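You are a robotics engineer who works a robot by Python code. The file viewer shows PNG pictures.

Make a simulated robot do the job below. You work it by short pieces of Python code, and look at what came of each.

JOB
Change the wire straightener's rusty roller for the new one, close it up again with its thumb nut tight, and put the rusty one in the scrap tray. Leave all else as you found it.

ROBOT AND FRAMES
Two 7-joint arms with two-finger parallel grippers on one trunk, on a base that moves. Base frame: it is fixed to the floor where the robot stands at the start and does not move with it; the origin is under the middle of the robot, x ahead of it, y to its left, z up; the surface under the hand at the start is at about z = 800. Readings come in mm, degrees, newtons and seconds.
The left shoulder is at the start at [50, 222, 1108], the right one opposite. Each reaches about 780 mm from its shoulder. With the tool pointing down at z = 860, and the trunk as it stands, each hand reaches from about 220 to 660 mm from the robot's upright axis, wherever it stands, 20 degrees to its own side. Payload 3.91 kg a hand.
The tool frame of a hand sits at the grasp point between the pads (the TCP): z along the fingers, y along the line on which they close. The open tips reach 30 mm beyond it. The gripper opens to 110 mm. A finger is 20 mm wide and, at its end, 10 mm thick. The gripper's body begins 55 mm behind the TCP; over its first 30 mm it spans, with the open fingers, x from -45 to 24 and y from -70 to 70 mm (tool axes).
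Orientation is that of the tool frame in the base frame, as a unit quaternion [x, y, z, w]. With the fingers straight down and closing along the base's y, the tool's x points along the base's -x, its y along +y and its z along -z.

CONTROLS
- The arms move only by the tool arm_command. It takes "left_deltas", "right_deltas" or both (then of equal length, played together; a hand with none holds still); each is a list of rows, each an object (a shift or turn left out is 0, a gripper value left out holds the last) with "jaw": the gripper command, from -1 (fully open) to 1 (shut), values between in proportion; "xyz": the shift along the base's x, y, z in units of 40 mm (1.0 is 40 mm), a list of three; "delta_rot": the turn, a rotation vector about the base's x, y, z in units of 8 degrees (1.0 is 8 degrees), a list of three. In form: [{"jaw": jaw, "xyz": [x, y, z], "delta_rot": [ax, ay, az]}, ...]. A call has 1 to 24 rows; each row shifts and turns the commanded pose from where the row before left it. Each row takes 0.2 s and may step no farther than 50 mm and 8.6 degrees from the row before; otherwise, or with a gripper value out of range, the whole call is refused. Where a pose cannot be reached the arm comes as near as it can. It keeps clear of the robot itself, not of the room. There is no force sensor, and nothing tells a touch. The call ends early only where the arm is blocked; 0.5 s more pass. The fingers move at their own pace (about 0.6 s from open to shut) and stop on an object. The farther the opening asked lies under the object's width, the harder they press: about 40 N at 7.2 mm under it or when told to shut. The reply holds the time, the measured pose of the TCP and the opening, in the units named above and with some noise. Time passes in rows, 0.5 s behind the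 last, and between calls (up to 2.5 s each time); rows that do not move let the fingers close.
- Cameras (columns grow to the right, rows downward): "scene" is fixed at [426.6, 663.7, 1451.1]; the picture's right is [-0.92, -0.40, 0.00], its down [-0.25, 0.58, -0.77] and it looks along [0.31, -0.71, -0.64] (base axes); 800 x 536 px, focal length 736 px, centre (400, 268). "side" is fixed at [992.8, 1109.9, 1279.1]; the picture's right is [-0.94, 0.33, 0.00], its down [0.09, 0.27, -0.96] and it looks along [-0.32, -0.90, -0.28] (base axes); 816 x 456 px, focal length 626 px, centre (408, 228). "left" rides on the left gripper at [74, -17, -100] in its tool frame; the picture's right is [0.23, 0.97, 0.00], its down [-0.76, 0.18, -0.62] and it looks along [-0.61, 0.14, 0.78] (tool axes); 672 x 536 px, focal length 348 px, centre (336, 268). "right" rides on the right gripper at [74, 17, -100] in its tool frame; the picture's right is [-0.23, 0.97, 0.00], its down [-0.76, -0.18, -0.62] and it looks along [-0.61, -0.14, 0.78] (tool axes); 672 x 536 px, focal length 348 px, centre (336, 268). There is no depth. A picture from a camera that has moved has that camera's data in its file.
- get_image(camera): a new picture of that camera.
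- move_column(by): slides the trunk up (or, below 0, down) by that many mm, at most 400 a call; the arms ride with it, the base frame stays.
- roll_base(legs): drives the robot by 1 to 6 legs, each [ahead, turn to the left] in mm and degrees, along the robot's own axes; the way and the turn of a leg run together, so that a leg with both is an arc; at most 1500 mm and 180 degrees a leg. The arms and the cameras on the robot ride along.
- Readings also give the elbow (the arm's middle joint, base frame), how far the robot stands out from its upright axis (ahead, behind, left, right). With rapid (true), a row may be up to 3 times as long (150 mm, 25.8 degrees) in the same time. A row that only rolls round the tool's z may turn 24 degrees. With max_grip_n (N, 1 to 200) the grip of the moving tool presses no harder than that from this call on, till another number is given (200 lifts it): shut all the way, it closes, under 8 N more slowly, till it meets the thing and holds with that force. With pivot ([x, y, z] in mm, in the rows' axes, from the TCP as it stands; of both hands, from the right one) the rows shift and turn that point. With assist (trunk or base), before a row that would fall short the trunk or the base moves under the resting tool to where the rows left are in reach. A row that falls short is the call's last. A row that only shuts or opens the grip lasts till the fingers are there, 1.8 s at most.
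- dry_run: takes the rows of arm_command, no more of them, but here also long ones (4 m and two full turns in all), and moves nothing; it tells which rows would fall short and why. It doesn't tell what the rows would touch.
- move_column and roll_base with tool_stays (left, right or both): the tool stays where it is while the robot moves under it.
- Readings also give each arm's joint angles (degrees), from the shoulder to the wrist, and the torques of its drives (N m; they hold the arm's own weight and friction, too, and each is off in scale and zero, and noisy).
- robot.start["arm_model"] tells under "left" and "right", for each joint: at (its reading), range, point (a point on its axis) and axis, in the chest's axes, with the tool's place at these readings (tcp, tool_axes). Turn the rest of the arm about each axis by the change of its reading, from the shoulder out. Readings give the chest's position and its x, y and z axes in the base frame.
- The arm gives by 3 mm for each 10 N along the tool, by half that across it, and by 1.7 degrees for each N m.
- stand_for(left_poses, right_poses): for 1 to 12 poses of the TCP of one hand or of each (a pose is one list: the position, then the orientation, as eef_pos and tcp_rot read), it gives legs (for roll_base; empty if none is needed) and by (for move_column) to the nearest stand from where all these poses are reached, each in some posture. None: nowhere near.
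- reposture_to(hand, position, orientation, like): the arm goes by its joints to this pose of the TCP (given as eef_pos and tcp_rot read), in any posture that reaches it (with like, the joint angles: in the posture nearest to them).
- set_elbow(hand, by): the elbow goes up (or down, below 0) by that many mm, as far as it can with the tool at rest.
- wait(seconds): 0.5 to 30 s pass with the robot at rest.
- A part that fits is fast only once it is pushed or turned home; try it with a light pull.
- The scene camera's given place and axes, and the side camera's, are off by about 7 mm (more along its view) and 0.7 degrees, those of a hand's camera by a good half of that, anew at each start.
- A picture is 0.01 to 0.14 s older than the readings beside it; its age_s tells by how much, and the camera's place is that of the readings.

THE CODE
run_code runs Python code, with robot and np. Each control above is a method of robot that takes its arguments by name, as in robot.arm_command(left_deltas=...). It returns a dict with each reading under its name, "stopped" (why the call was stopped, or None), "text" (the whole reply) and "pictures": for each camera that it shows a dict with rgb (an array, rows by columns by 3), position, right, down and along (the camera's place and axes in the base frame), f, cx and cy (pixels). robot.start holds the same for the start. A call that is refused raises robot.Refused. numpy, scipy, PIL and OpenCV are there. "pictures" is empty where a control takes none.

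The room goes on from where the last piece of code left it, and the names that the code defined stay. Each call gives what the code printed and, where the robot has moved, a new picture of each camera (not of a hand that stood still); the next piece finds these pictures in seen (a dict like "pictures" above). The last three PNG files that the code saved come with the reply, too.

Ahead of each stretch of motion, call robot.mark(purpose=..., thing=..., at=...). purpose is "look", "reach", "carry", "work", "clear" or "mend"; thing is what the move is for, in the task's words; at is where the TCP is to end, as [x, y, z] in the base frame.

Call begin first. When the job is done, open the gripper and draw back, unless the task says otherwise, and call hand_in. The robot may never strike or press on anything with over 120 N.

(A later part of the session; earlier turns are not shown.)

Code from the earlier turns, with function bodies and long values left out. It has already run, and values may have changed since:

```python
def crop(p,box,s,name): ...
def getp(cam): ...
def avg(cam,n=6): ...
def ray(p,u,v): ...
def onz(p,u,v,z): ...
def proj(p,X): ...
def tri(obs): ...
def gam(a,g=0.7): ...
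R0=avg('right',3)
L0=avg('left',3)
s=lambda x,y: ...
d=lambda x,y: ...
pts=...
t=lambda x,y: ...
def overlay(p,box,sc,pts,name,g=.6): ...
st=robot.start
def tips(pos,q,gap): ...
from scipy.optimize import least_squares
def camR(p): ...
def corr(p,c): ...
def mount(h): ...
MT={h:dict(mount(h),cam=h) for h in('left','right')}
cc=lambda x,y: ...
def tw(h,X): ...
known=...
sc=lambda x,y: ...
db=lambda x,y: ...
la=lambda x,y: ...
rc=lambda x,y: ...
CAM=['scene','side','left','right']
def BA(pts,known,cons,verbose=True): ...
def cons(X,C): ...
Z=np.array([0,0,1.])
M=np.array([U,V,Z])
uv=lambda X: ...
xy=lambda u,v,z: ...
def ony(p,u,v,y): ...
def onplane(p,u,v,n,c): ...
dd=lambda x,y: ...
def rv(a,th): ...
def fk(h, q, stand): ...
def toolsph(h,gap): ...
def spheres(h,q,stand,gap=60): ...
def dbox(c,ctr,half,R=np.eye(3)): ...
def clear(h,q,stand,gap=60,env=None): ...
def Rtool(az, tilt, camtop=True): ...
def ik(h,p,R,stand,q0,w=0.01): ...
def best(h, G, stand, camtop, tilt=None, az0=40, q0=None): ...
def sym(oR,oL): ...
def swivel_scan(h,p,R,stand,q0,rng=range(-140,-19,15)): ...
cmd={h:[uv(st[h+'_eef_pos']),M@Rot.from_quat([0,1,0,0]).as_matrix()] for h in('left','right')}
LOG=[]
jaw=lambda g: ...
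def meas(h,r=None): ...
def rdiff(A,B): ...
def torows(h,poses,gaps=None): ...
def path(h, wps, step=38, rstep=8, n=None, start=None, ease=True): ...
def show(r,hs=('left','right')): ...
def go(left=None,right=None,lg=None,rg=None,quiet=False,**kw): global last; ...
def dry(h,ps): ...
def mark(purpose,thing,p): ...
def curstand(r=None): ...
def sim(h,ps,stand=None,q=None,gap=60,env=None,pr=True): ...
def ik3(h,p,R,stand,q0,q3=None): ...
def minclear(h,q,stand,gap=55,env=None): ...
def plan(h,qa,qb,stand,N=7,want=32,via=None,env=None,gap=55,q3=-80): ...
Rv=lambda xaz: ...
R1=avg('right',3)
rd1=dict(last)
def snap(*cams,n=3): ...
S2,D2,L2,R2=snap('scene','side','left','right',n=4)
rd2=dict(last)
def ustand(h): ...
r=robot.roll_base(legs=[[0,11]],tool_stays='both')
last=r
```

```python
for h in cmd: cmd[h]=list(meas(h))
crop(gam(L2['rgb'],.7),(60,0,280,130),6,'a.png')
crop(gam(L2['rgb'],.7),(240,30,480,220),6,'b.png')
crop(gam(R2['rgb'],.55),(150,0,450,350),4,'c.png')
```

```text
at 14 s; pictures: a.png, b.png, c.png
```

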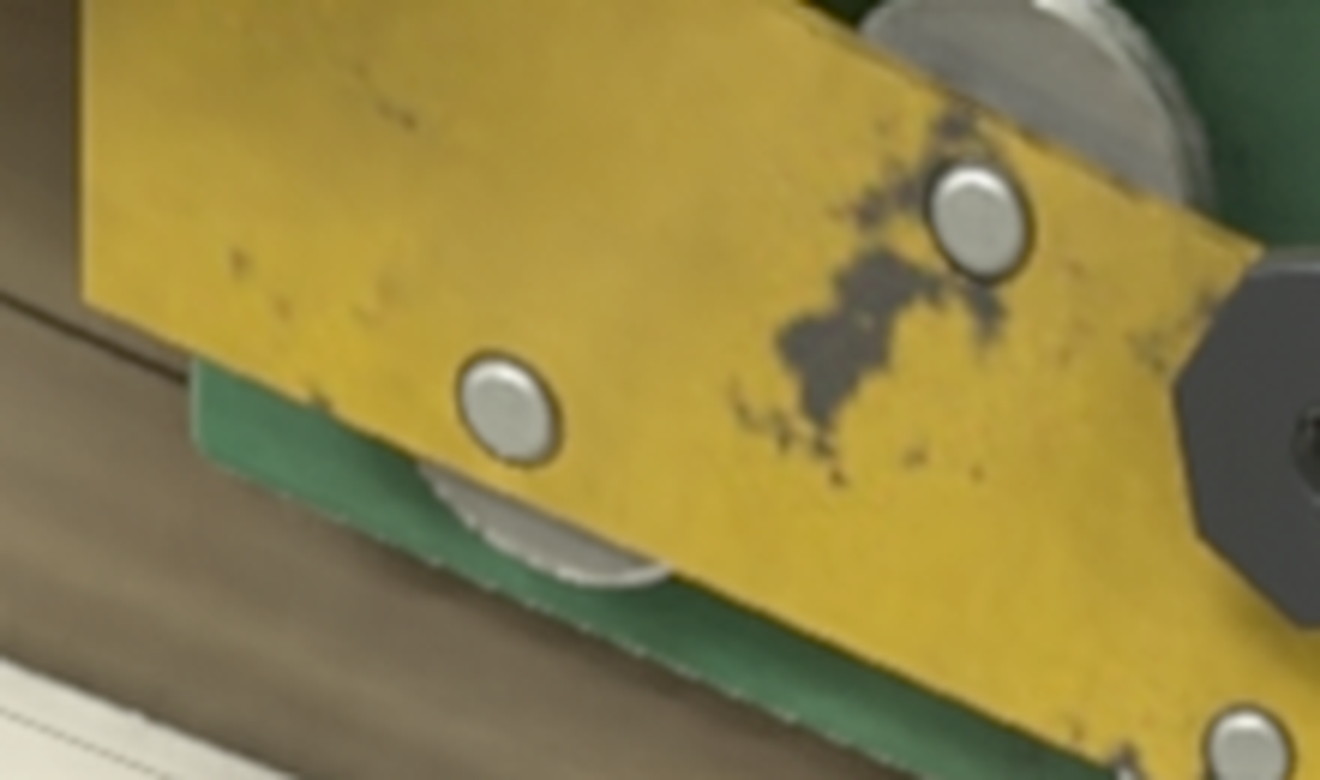

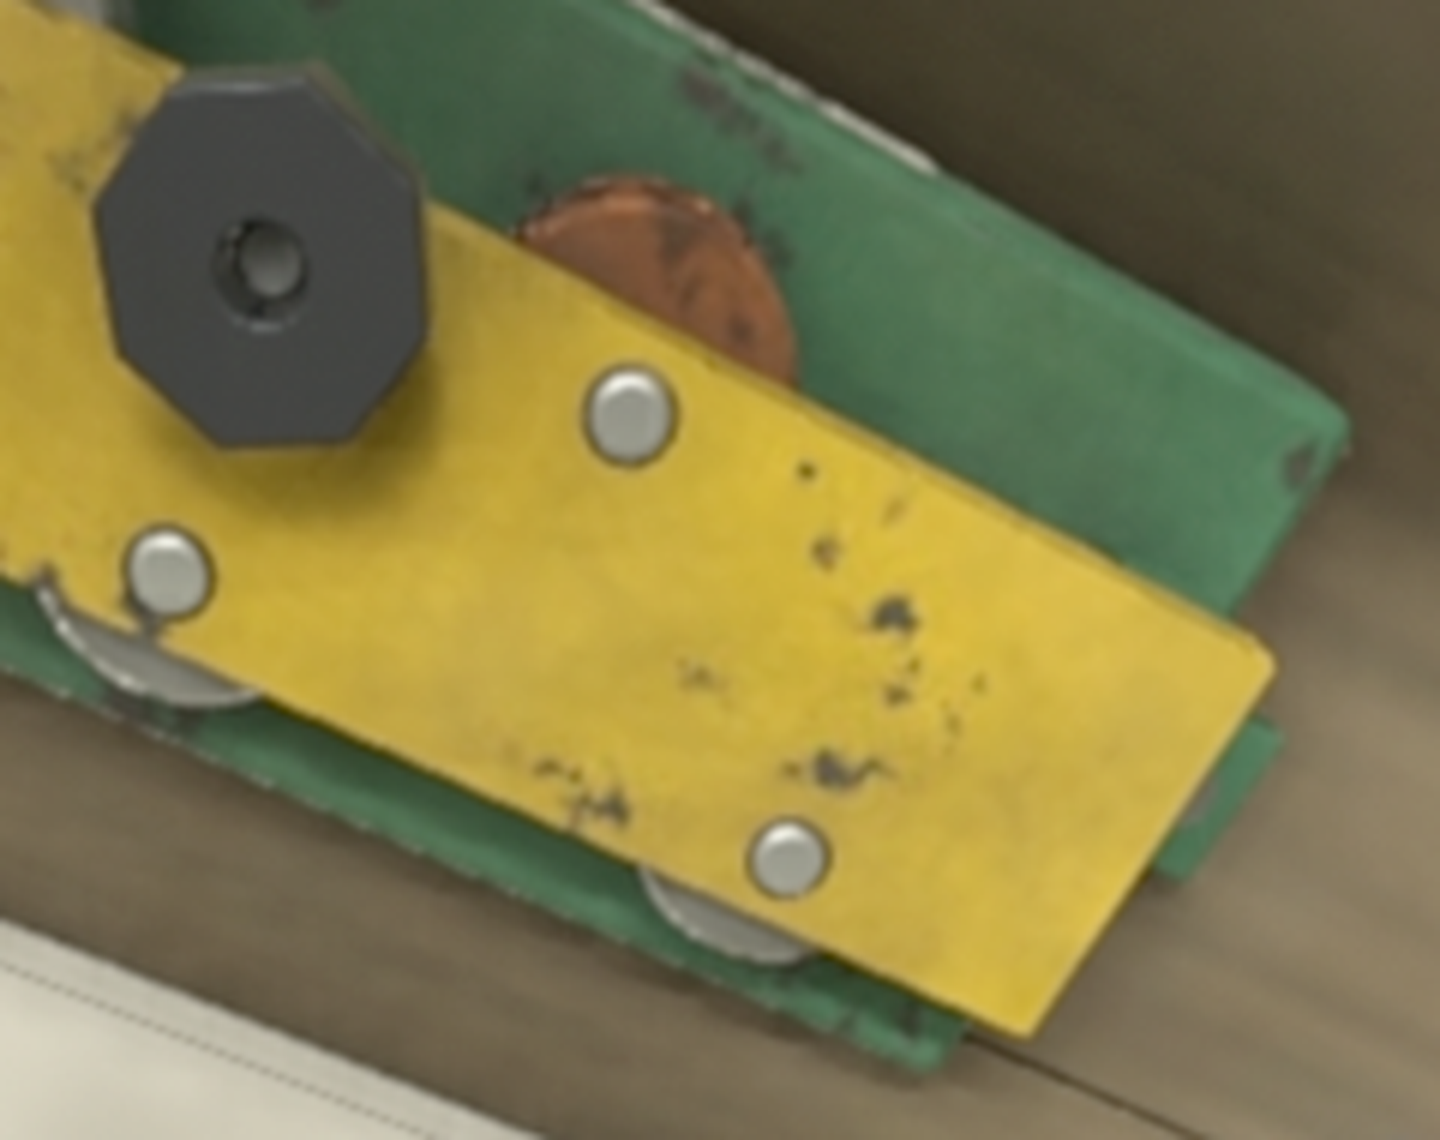

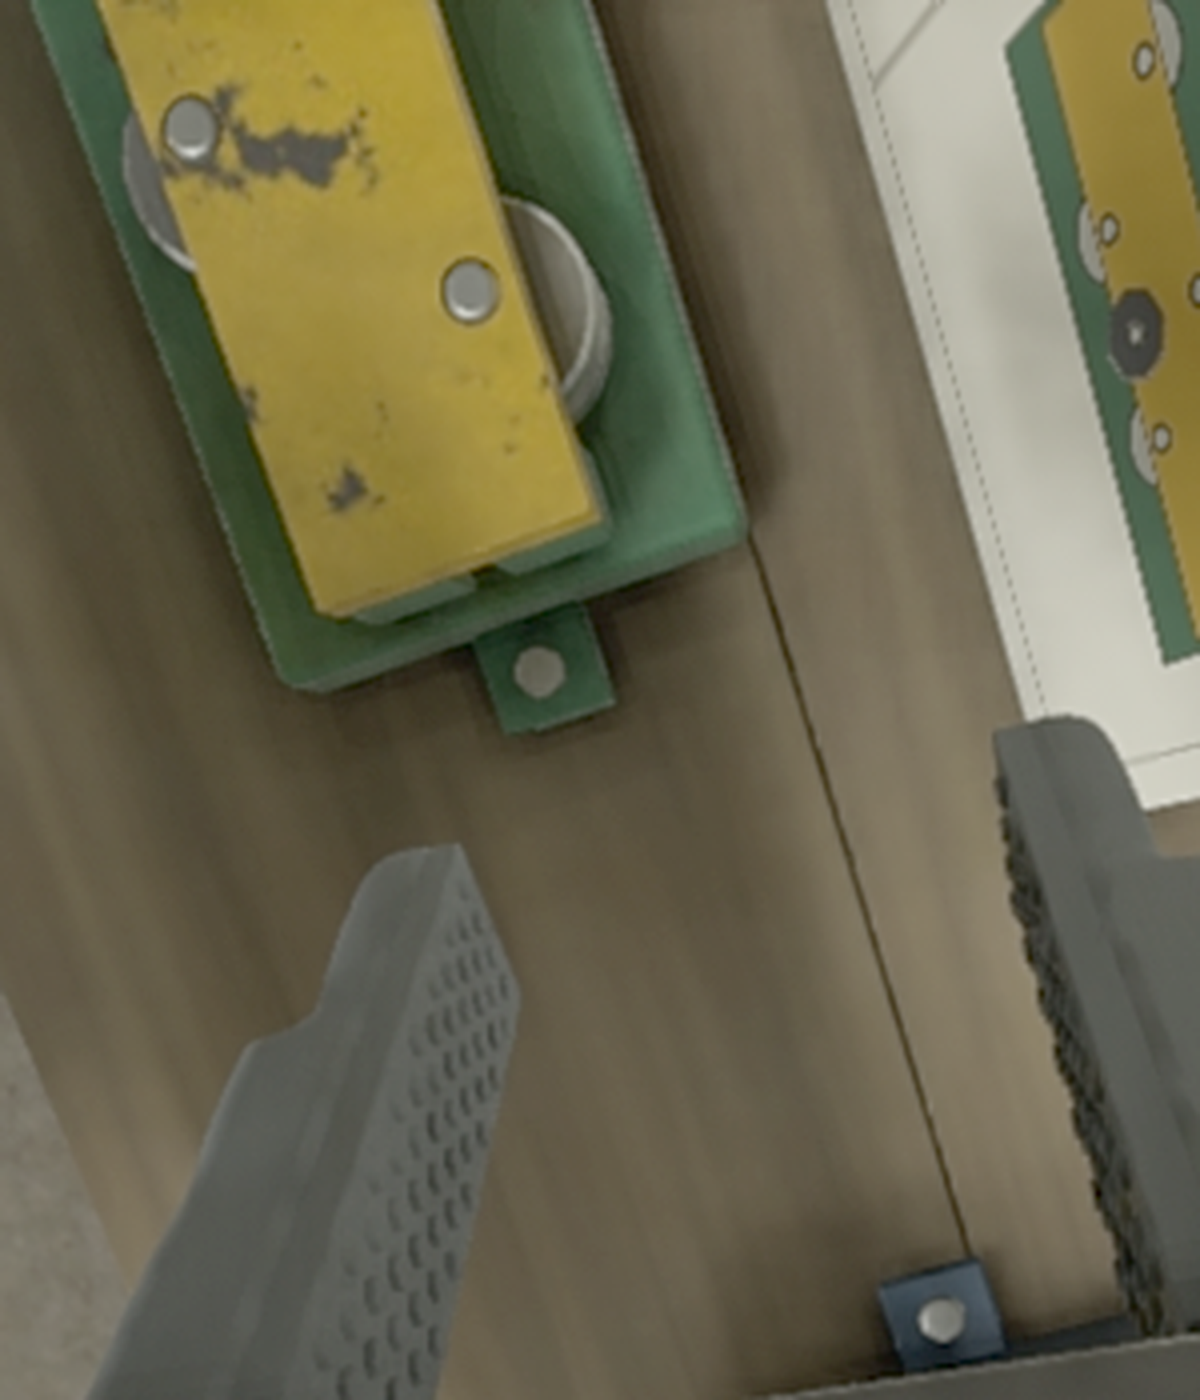

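```python
def Z_(p,x0,y0,sc_): return lambda x,y,sg=.4:(p,x0+x/sc_-.5,y0+y/sc_-.5,sg)
a_=Z_(L2,60,0,6);b_=Z_(L2,240,30,6);c_=Z_(R2,150,0,4)
add={'pinBR':[a_(509,408),c_(471,290)],'pinFR':[a_(978,220),c_(191,129)],'pinBM':[b_(169,574)],'pinFL':[b_(630,415)],'pinBL':[b_(789,858)],'nut':[b_(261,272)],
 'cBR':[a_(82,301),c_(592,510)],'cFR':[c_(316,611)],'cBL':[b_(1031,1040)],'cFL':[b_(1279,663)],'boltR':[c_(539,671)],'boltB':[c_(941,1320)],'sBR':[c_(1062,826,3)]}
for k in add: pts[k]=pts[k]+add[k]
for (x,y),X in zip([(459,843),(521,998),(994,733)],[(10,-26,30),(-10,-26,30),(10,26,30)]): known.append((MT['right'],*c_(x,y)[1:3],np.array(X,float),.8))
C,W=BA(pts,known,cons)
for k in W: print(k,uv(W[k]))
Lc2=corr(L2,C['left'])
vs=np.array([uv(onz(Lc2,*b_(x,y)[1:3],W['nut'][2])) for x,y in[(172,95),(306,88),(413,190),(428,330),(352,441),(224,450),(116,356),(93,212)]])
c0=vs.mean(0);print(c0,np.linalg.norm(vs-c0,axis=1),np.degrees(np.arctan2(*(vs-c0).T[1::-1]))%45)
```

```text
scene [7.17, -4.18, -2.11, -0.5, 0.35, -0.36]
side [-6.22, 2.54, -4.2, 0.04, -0.09, 0.1]
left [-2.93, 1.68, 0.19, -0.07, 0.14, -0.38]
right [0.79, -2.29, 9.24, -0.2, 0.01, 0.04]
pinBL [650.  130.8 850.1] [[0.3, 0.2], [-0.2, 0.2], [-0.0, 0.1]]
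pinBM [625.7  54.8 850.1] [[0.4, 0.1], [-0.1, 0.4], [-0.3, 0.1], [0.1, 0.0]]
pinBR [600.8 -21.2 850. ] [[0.2, 0.2], [-0.5, 0.1], [-0.4, 0.1], [0.0, 0.1], [-0.1, -0.0]]
pinFL [602.6 104.2 850.1] [[0.0, 0.1], [-0.4, 0.2], [0.0, -0.0]]
pinFR [578.   27.9 849.9] [[0.0, 0.2], [-0.8, 0.6], [-0.1, -0.2], [-0.1, -0.3]]
nut [590.4  66.3 869. ] [[0.2, -0.2], [-0.2, 0.2], [0.0, 0.0]]
cBL [670.4 166.8 850. ] [[-0.7, -0.2], [0.0, 0.3], [-0.0, -0.2]]
cFL [619.3 182.8 849.9] [[-0.1, -0.3], [0.2, 0.3], [0.0, -0.0]]
cBR [596.3 -61.6 849.9] [[-0.5, -0.1], [-0.0, 0.0], [0.0, 0.7], [0.2, -0.3], [0.1, 0.1]]
cFR [545.7 -44.8 849.7] [[0.4, -0.5], [0.3, -0.1], [0.5, 0.3], [0.0, 0.0]]
boltL [650.  191.1 809.4] [[0.1, 0.2], [-0.3, -0.4]]
baseFLtop [599.2 192.5 819.3] [[0.2, -0.1], [-0.2, 0.1], [0.1, 0.1]]
baseFLbot [599.  192.8 800.5] [[-0.1, 0.2], [0.0, -0.2], [-0.2, -0.1]]
baseBLtop [692.3 163.8 819.4] [[-0.1, -0.5], [0.6, 0.9]]
sTL [ 907.7  193.9 1064.1] [[0.2, 0.3], [-0.3, -0.0]]
sTR [ 776.4 -203.8 1063.8] [[-0.1, -0.0], [0.1, -0.5]]
sBL [765.9 239.6 801.7] [[-0.1, 0.3], [-0.2, -1.1]]
sBR [ 635.8 -158.5  803.5] [[-0.1, -0.1], [-0.5, 0.0], [0.0, -0.7], [1.1, -0.1]]
sfoot [947.4 181.5 802.2] [[-0.1, -0.2], [0.2, 0.2]]
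tFL [535.3 319.2 798.5] [[0.4, -0.4], [-0.1, 0.4]]
tBL [1102.8  138.6  799.7] [[-0.1, -0.1], [0.1, -0.0]]
boltR [565.5 -69.3 809.5] [[-0.0, -0.0], [0.6, 0.7], [-0.0, 0.3]]
boltB [ 553.7 -233.5  807.1] [[0.9, -0.4], [0.7, 0.1], [0.4, -0.8], [0.3, 0.1]]
baseFRtop [524.1 -42.5 819.4] [[0.0, -0.1], [-0.0, 0.1], [0.1, -0.2]]
baseFRbot [523.5 -42.  801. ] [[-0.8, 1.3], [-0.1, -0.4], [-0.6, 0.3]]
leg2 [ 280.1 -661.8   -3.1] [[-0.1, -0.1], [0.2, 0.1]]
[[-0.5, -0.7], [1.2, 1.7], [0.3, -1.2], [-0.7, 0.5], [0.3, -0.1], [-0.1, 1.0], [-0.1, -0.6], [-0.7, 0.7], [0.5, -0.6], [0.3, -3.2], [0.2, 0.1], [0.5, -0.1], [-0.2, 0.2], [0.7, 0.3], [-0.7, -0.2], [0.3, -0.4], [1.2, 1.0], [-1.8, -0.9]]
pinBL [578.1 324.7 850.1]
pinBM [578.4 244.9 850.1]
pinBR [578.1 165.  850. ]
pinFL [541.1 284.8 850.1]
pinFR [541.3 204.7 849.9]
nut [541.2 245.  869. ]
cBL [586.3 365.3 850. ]
cFL [532.8 364.8 849.9]
cBR [586.3 125.1 849.9]
cFR [533.  125.5 849.7]
boltL [559.5 382.1 809.4]
baseFLtop [510.7 367.8 819.3]
baseFLbot [510.5 368.  800.5]
baseBLtop [608.1 369.2 819.4]
sTL [ 803.8  464.2 1064.1]
sTR [ 801.4   45.4 1063.8]
sBL [654.8 464.  801.7]
sBR [653.7  45.2 803.5]
sfoot [845.3 464.6 802.2]
tFL [410.8 468.6 798.5]
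tBL [1006.4  471.7  799.7]
boltR [559.3 108.4 809.5]
boltB [598.7 -51.4 807.1]
baseFRtop [511.7 121.1 819.4]
baseFRbot [510.9 121.4 801. ]
leg2 [ 470.4 -543.3   -3.1]
[541.4 245.2 869. ] [16.3 16.1 16.4 16.3 16.6 16.6 16.7 16.5] [5.8 5.9 6.  8.3 7.2 6.  5.2 6.5]
at 14 s; pictures: none, as the robot has not moved
```

```python
NUT=np.array([541.3,245.1,0])
xaz=163.8
mark('reach','thumb nut',NUT+Z*886.5)
ps=path('left',[(NUT+Z*912,Rv(xaz))],step=30)
print(len(ps),dry('left',ps))
r=go(left=ps,lg=48)
L3,D3=snap('left','side');rd3=dict(last)
crop(gam(L3['rgb'],.7),(180,0,520,300),4,'a.png')
```

```text
5 every row is in reach
t 15.2 stopped None chest [262.5, -80.1, 1101.6]
left pos [540.5 244.6 910.6] err [-0.8 -0.5 -1.4] roterr [0.0, -0.23, -0.18] gap 48.3 q [73.2, 52.1, -71.7, 133.3, -94.3, 100.6, -130.7] tq [10.25, 1.79, 3.55, 0.09, 0.14, -0.02, -0.01] elbow [ 408.1  496.1 1049.2]
at 15 s; pictures: scene, left, side, a.png
```

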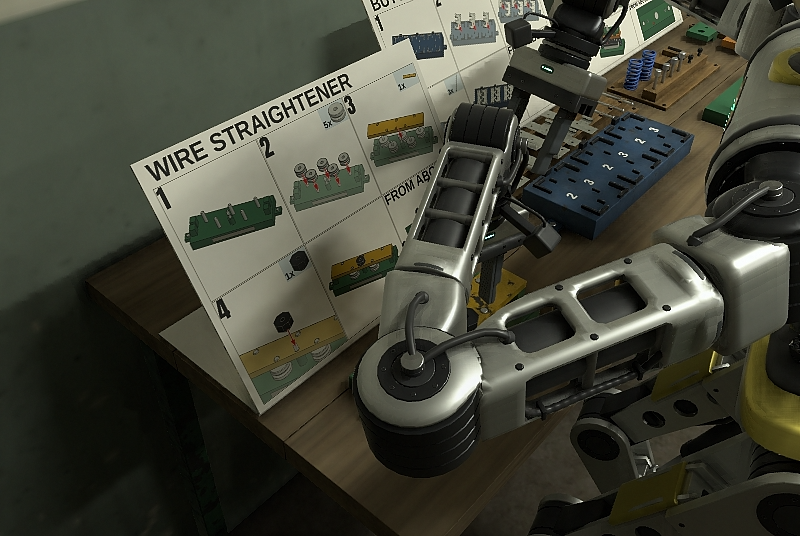

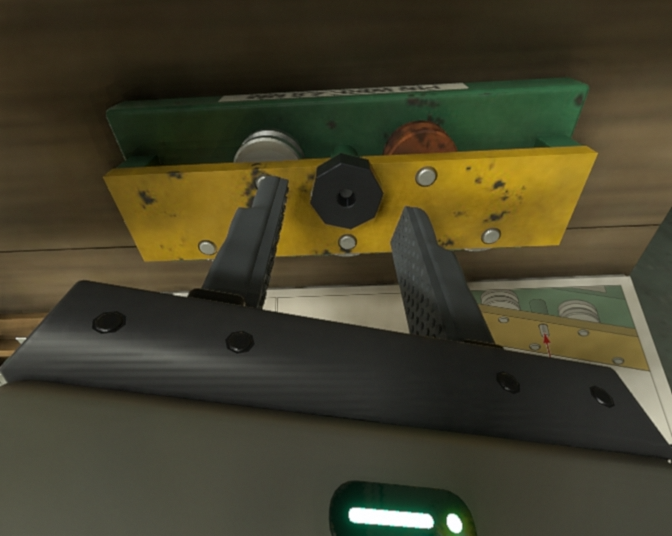

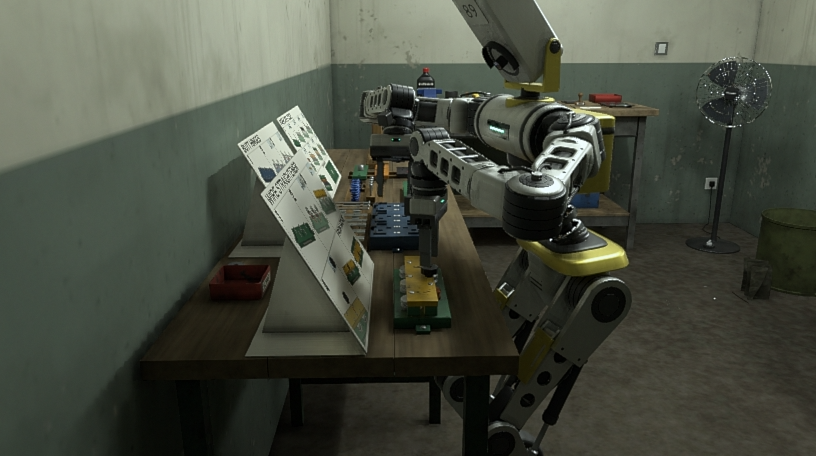

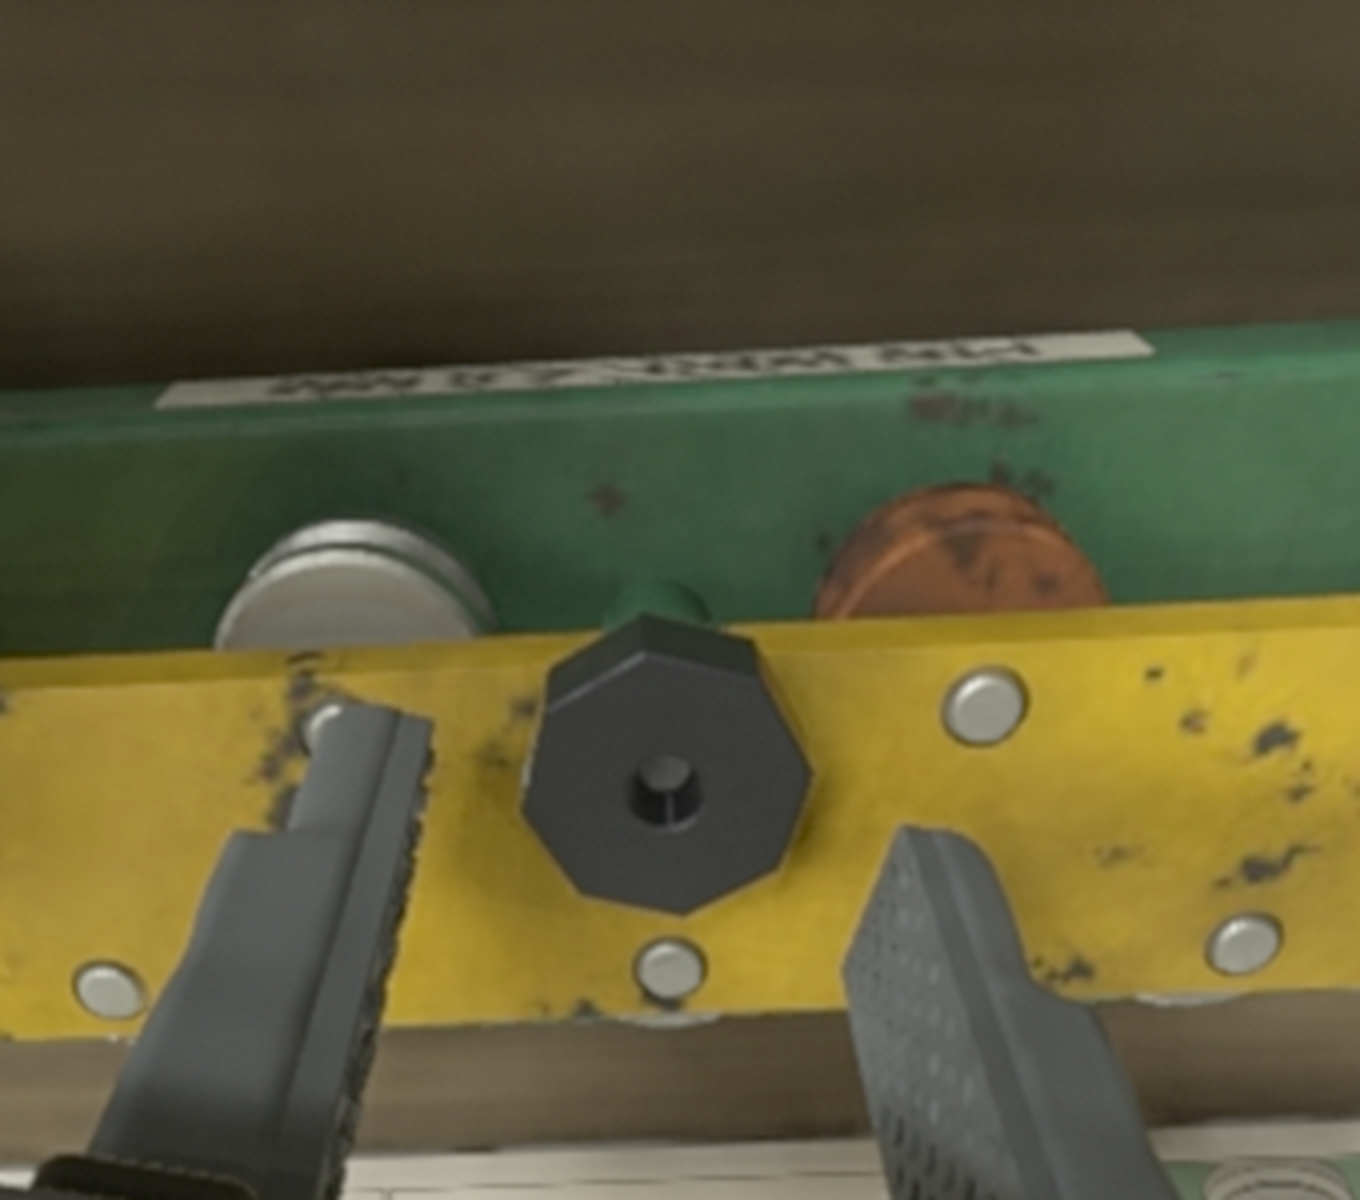

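```python
a_=Z_(L3,180,0,4)
add={'pinBR':[a_(110,989)],'pinBM':[a_(671,968)],'pinFL':[a_(985,707)],'pinBL':[a_(1244,943)],'nut':[a_(667,793)]}
for k in add: pts[k]=pts[k]+add[k]
for (x,y),X in zip([(433,719),(904,824),(842,968)],[(10,-24.1,30),(10,24.1,30),(-10,24.1,30)]): known.append((MT['left'],*a_(x,y)[1:3],np.array(X,float),.8))
C,W=BA(pts,known,cons,verbose=False)
def rep(keys):
    for c in CAM: print(c,np.round(C[c],2).tolist())
    for k in keys: print(k,np.round(uv(W[k]),2).tolist(),[ (proj(corr(o_[0],C[o_[0]['cam']]),W[k])-o_[1:3]).round(1).tolist() for o_ in pts[k]])
rep(['pinBL','pinBM','pinBR','pinFL','pinFR','nut'])
Lc3=corr(L3,C['left'])
vs=np.array([uv(onz(Lc3,*a_(x,y)[1:3],W['nut'][2])) for x,y in[(645,652),(760,678),(813,772),(781,868),(684,915),(579,893),(522,810),(545,712)]])
c0=vs.mean(0);print(c0,np.linalg.norm(vs-c0,axis=1),np.degrees(np.arctan2(*(vs-c0).T[1::-1]))%45)
rr=robot.get_image(camera='left');print([k for k in rr]);print(rr['text'])
def toolpose(p):
    m=MT[p['cam']];R=camR(p)@camR(m).T;return uv(p['position']-R@m['position']),M@R
print(toolpose(L3)[0],rdiff(toolpose(L3)[1],cmd['left'][1]),toolpose(L2)[0],meas('left',rd2)[0])
```

```text
scene [5.56, -4.64, -4.25, -0.62, 0.4, -0.44]
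side [-8.19, 4.02, -7.02, 0.05, -0.01, -0.04]
left [-3.62, 1.84, 0.22, -0.06, 0.38, -0.14]
right [0.61, -1.99, 9.83, -0.04, 0.09, -0.01]
pinBL [578.35, 325.79, 848.57] [[0.2, 0.1], [-0.2, 0.2], [-0.1, -0.1], [0.1, 0.1]]
pinBM [578.32, 245.59, 848.55] [[0.6, 0.2], [0.0, 0.5], [-0.4, 0.0], [0.3, -0.3], [0.0, 0.5]]
pinBR [577.83, 165.5, 848.55] [[0.4, 0.3], [-0.3, 0.1], [-0.4, -0.2], [0.3, -0.2], [-0.2, 0.3], [0.2, 1.1]]
pinFL [541.15, 285.71, 848.62] [[0.0, 0.1], [-0.3, 0.3], [0.1, -0.1], [-0.0, 0.1]]
pinFR [541.15, 205.34, 848.6] [[0.2, 0.2], [-0.8, 0.5], [0.1, -0.2], [0.1, -0.2]]
nut [541.25, 245.65, 867.13] [[0.2, 0.1], [-0.1, 0.5], [0.4, -0.1], [-0.2, 0.3]]
[541.  245.6 867.1] [16.7 16.8 16.8 17.1 16.7 16.8 16.7 16.6] [5.8 5.8 5.3 6.1 5.5 4.6 4.8 6.2]
['stopped', 'text', 'taken', 'pictures']
taken
[541.  243.4 910.6] [ 0.1  0.  -0.2] [559.7 290.5 994.6] [559.2 292.1 993.7]
at 15 s; pictures: none, as the robot has not moved
```

```python
for h,p,r_ in(('left',L0,st),('left',L2,rd2),('left',L3,rd3),('right',R0,st),('right',R1,rd1),('right',R2,rd2)):
    pm,Rm=meas(h,r_);pp,Rp=toolpose(p)
    print(h,'table diff',np.round(pp-pm,2).tolist(),'tool diff',np.round(Rm.T@(pp-pm),2).tolist(),np.round(rdiff(Rp,Rm),2).tolist())
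for r_ in LOG:
    for h in('left','right'):
        if h in r_['pictures']:
            p=dict(r_['pictures'][h],cam=h);pm,Rm=meas(h,r_);pp,Rp=toolpose(p);print(h,np.round(pp-pm,2).tolist(),np.round(Rm.T@(pp-pm),2).tolist())
for i in range(5):
    p=dict(getp('left'),cam='left');print(np.round(toolpose(p)[0],2).tolist(),np.round(rdiff(toolpose(p)[1],cmd['left'][1]),3).tolist())
```

```text
left table diff [0.38, -0.95, 0.39] tool diff [-0.07, -1.02, -0.39] [0.03, 0.03, 0.12]
left table diff [0.47, -1.61, 0.86] tool diff [-0.14, -1.67, -0.86] [0.02, -0.09, 0.12]
left table diff [0.48, -1.19, -0.04] tool diff [-0.79, -1.01, 0.04] [0.1, 0.25, -0.06]
right table diff [0.47, -0.81, 1.2] tool diff [-0.2, -0.92, -1.2] [0.08, 0.03, 0.02]
right table diff [0.73, 1.06, 0.31] tool diff [1.08, 0.73, 0.21] [0.11, -0.14, -0.2]
right table diff [1.64, -0.44, -1.53] tool diff [-0.93, 1.67, 1.24] [-0.15, 0.08, -0.1]
[541.01, 243.4, 910.56] [0.105, 0.022, -0.238]
[541.01, 243.4, 910.56] [0.105, 0.022, -0.238]
[541.01, 243.4, 910.56] [0.105, 0.022, -0.238]
[541.01, 243.4, 910.56] [0.105, 0.022, -0.238]
[541.01, 243.4, 910.56] [0.105, 0.022, -0.238]
at 15 s; pictures: none, as the robot has not moved
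```

```python
def BA(pts,known,cons):
    global C,W,PN
    names=list(pts);X0=[W[k] if k in W else tri([o[:3] for o in pts[k]])[0] for k in names]
    hp=[]
    for k in names:
        for o in pts[k]:
            if o[0]['cam'] in('left','right') and not any(o[0] is q for q in hp): hp.append(o[0])
    n0=24+6*len(hp)
    def un(x): return {c:x[6*i:6*i+6] for i,c in enumerate(CAM)},{id(p):x[24+6*i:30+6*i] for i,p in enumerate(hp)},{k:x[n0+3*i:n0+3+3*i] for i,k in enumerate(names)}
    def f(x):
        C,PN,X=un(x);res=[];cache={}
        def cp(p):
            if id(p) not in cache: cache[id(p)]=corr(p,C[p['cam']]+PN.get(id(p),0))
            return cache[id(p)]
        for k in names:
            for o in pts[k]: res+=list((proj(cp(o[0]),X[k])-o[1:3])/(o[3] if len(o)>3 else .6))
        for p,u,v,Xk,sg in known: res+=list((proj(cp(p),Xk)-[u,v])/sg)
        for c in CAM: res+=list(C[c]/(np.array([5,5,9,.5,.5,.5])*(1 if c in('scene','side') else .55)))
        for v in PN.values(): res+=list(v/np.array([.55,.55,.55,.1,.1,.1]))
        return np.array(res+cons(X,C))
    o=least_squares(f,np.r_[np.concatenate([C[c] for c in CAM]),np.zeros(6*len(hp)),np.ravel(X0)],loss='soft_l1',f_scale=2)
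    C,PN,W=un(o.x)
def cp(p): return corr(p,C[p['cam']]+PN.get(id(p),0))
def rep(keys):
    for c in CAM: print(c,np.round(C[c],2).tolist())
    for k in keys: print(k,np.round(uv(W[k]),2).tolist(),[(proj(cp(o_[0]),W[k])-o_[1:3]).round(1).tolist() for o_ in pts[k]])
    print([(proj(cp(p),Xk)-[u,v]).round(1).tolist() for p,u,v,Xk,sg in known])
def truetool(pc,h):
    m=corr(MT[h],C[h]);R=camR(pc)@camR(m).T;return uv(pc['position']-R@m['position']),M@R
BA(pts,known,cons);rep(['pinBL','pinBM','pinBR','pinFL','pinFR','nut','cBL','cFL','cBR','cFR','tFL'])
p,R=truetool(cp(L3),'left');print(p,rdiff(R,cmd['left'][1]),'nut in tool',R.T@(uv(W['nut'])-p))
```

```text
scene [8.08, -4.1, -0.73, -0.52, 0.33, -0.38]
side [-5.45, 2.49, -2.03, 0.03, -0.1, 0.08]
left [-3.06, 1.42, 0.59, -0.15, 0.12, -0.36]
right [0.66, -1.99, 9.37, -0.07, 0.07, -0.06]
pinBL [577.57, 324.29, 849.89] [[0.5, 0.1], [-0.2, 0.2], [-0.2, 0.0], [0.1, 0.0]]
pinBM [577.72, 244.86, 849.95] [[0.5, 0.2], [0.0, 0.5], [-0.2, -0.0], [0.1, 0.0], [-0.0, 0.1]]
pinBR [577.43, 165.14, 849.84] [[0.2, 0.4], [-0.4, 0.2], [-0.2, -0.1], [0.0, 0.1], [-0.3, 0.1], [0.0, 0.2]]
pinFL [540.77, 284.6, 849.99] [[-0.0, 0.0], [-0.4, 0.2], [-0.1, 0.1], [0.0, -0.2]]
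pinFR [540.73, 204.84, 849.84] [[0.1, 0.3], [-0.6, 0.4], [-0.1, -0.2], [0.0, -0.3]]
nut [540.63, 245.05, 869.08] [[0.2, -0.1], [-0.1, 0.1], [0.2, 0.1], [-0.2, 0.0]]
cBL [585.82, 364.88, 849.76] [[-0.6, -0.2], [0.0, 0.4], [-0.0, -0.2]]
cFL [532.46, 364.38, 849.68] [[-0.2, -0.2], [0.1, 0.4], [0.0, -0.1]]
cBR [585.74, 125.28, 849.63] [[-0.5, 0.0], [0.0, 0.1], [0.1, 0.5], [0.0, -0.1], [-0.1, 0.1]]
cFR [532.55, 125.5, 849.56] [[0.5, -0.5], [0.3, -0.1], [0.5, 0.1], [0.1, -0.0]]
tFL [410.99, 468.55, 798.95] [[0.2, -0.4], [0.0, 0.2]]
[[-0.6, -1.0], [1.0, 1.6], [0.5, -1.0], [-0.6, 0.8], [0.3, -0.2], [-0.1, 1.0], [0.7, -0.7], [-0.0, 0.7], [0.5, -0.9], [0.1, -2.9], [0.2, -0.1], [0.5, -0.2], [-0.1, 0.2], [0.8, 0.2], [-0.6, -0.2], [0.3, -0.5], [1.1, 1.0], [-1.6, -0.8], [2.0, -0.4], [-1.6, -1.3], [-1.5, 1.0]]
[541.3 243.1 911.2] [ 0.1 -0.  -0.2] nut in tool [ 1.2  1.6 42.1]
at 15 s; pictures: none, as the robot has not moved
```

```python
NC=np.array([540.8,246.5,0]);xaz=163.3
ps=path('left',[(NC+Z*887,Rv(xaz))],n=2)
r=go(left=ps+[ps[-1]],lg=[48,48,0],max_grip_n=40)
L4,=snap('left');rd4=dict(last);print(toolpose(L4)[0])
crop(gam(L4['rgb'],.7),(180,60,520,360),4,'a.png')
```

```text
t 16.5 stopped None chest [263.8, -80.9, 1107.6]
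left pos [539.9 246.8 887.3] err [-0.9  0.3  0.3] roterr [0.23, -0.11, -0.04] gap 30.7 q [69.3, 52.9, -74.7, 133.2, -100.2, 97.5, -132.3] tq [9.61, 1.36, 3.34, 0.85, 0.5, -0.32, -0.04] elbow [ 396.6  496.3 1044.5]
[540.9 244.4 888.3]
at 17 s; pictures: scene, left, side, a.png
```

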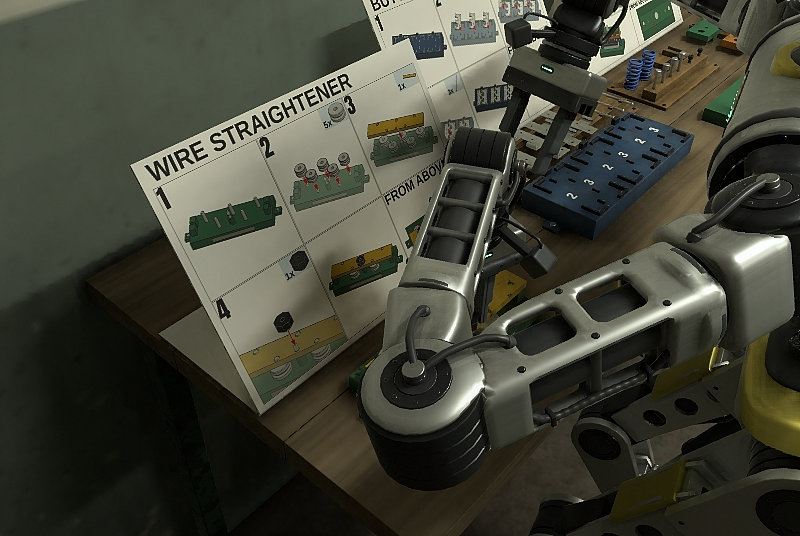

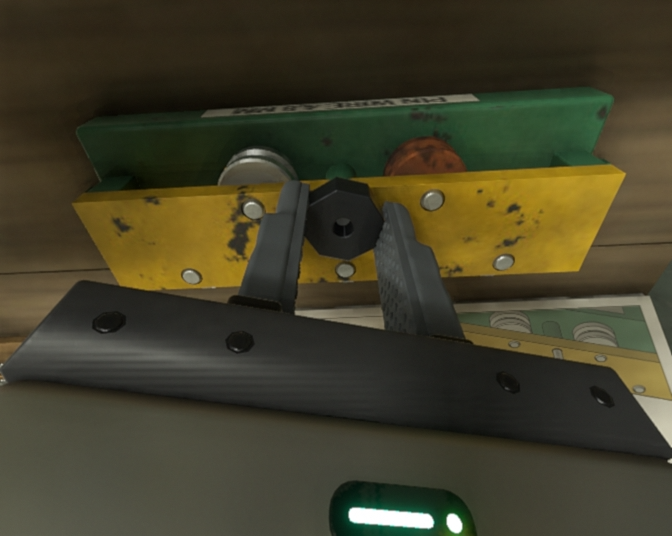

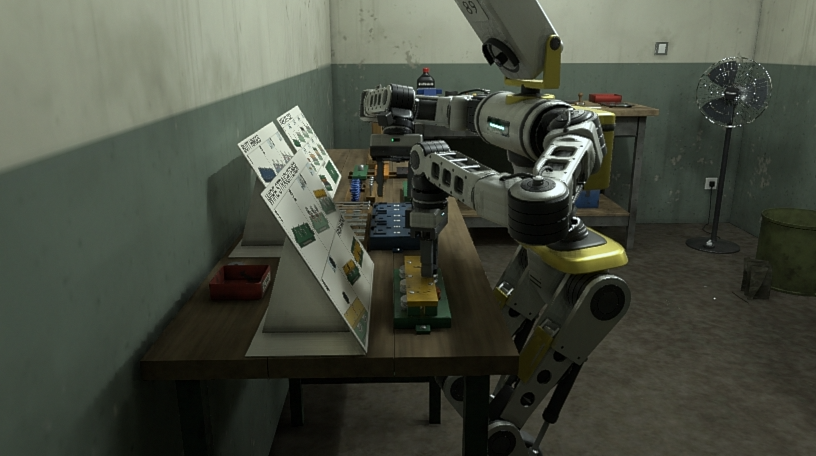

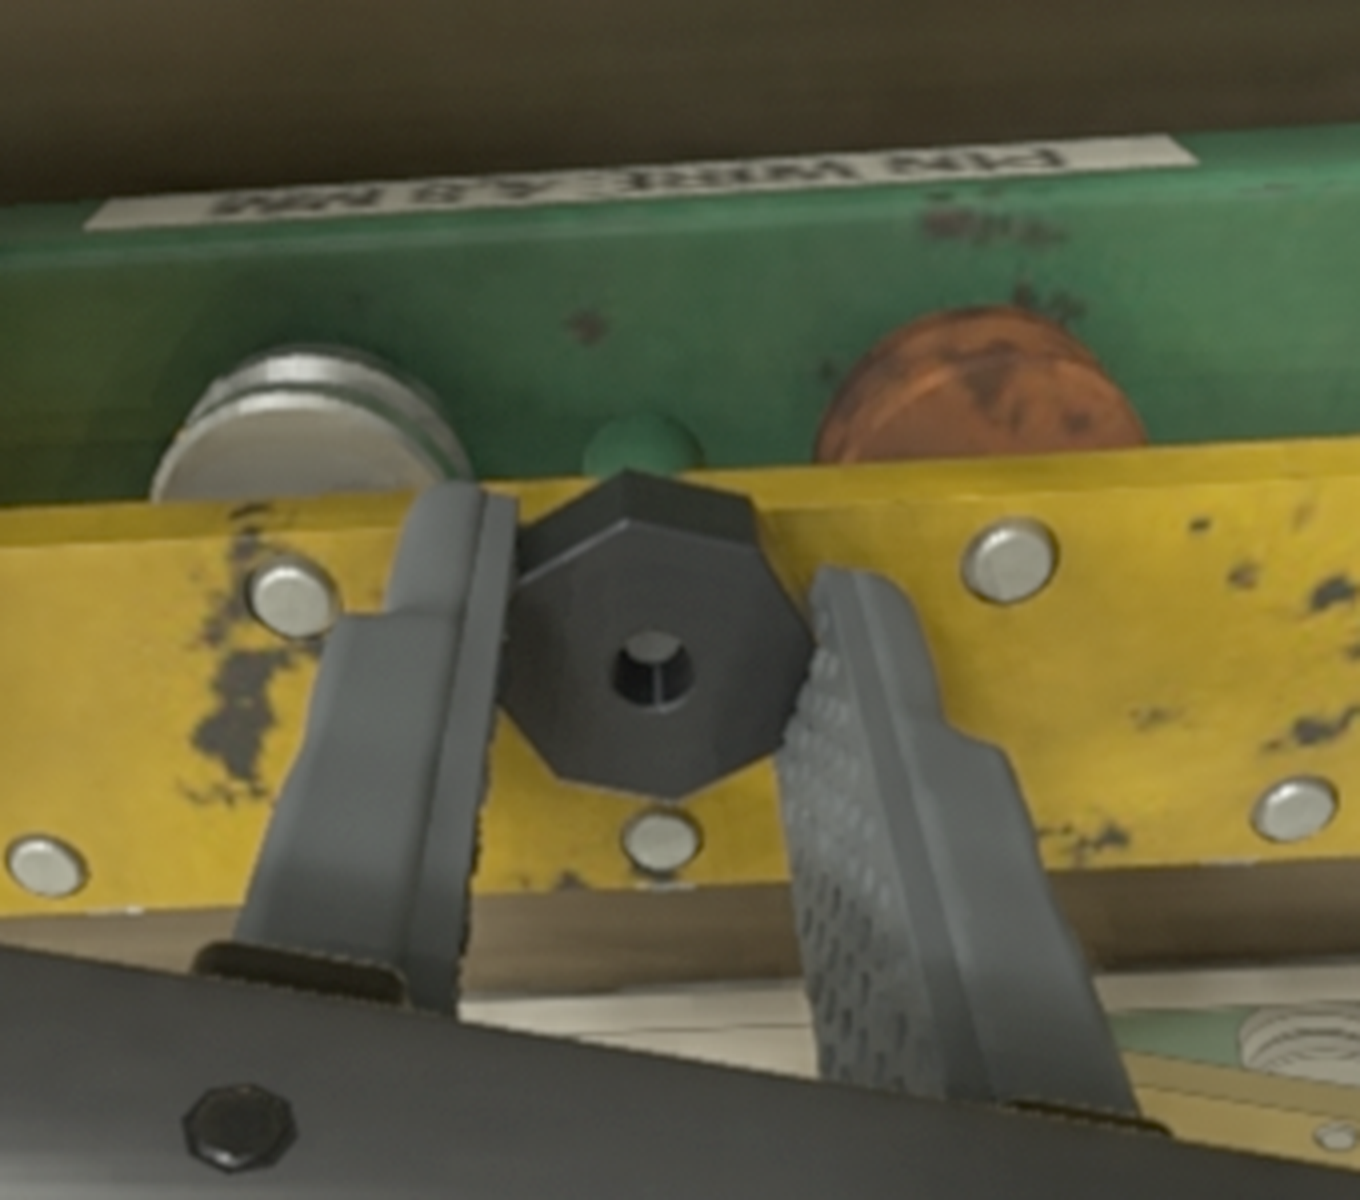

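```python
def roll(h,steps):
    # steps: list of (degrees about vertical, dz)
    p,R=cmd[h];out=[]
    for a,dz in steps:
        p=p+Z*dz;R=rv([0,0,1],np.radians(a))@R;out.append((p,R))
    return out
mark('work','thumb nut',NC+Z*889)
ps=roll('left',[(5,0),(12,0),(20,0),(22,0),(22,0),(22,0),(22,0),(17,0),(8,.6)])
print(dry('left',ps))
r=go(left=ps,lg=0)
L5,=snap('left');rd5=dict(last);print(toolpose(L5)[0])
crop(gam(L5['rgb'],.7),(140,30,560,360),3.3,'a.png')
```

```text
every row is in reach
t 18.7 stopped None chest [263.5, -80.8, 1107.5]
left pos [540.  247.  887.8] err [-0.8  0.5  0.2] roterr [0.06, 0.22, 0.07] gap 30.7 q [62.3, 51.3, -66.7, 132.8, -101.6, 102.2, 16.6] tq [10.39, 1.82, 4.43, 0.47, -0.69, -0.41, 0.05] elbow [ 394.5  488.4 1020.9]
[540.5 244.6 889. ]
at 19 s; pictures: scene, left, side, a.png
```

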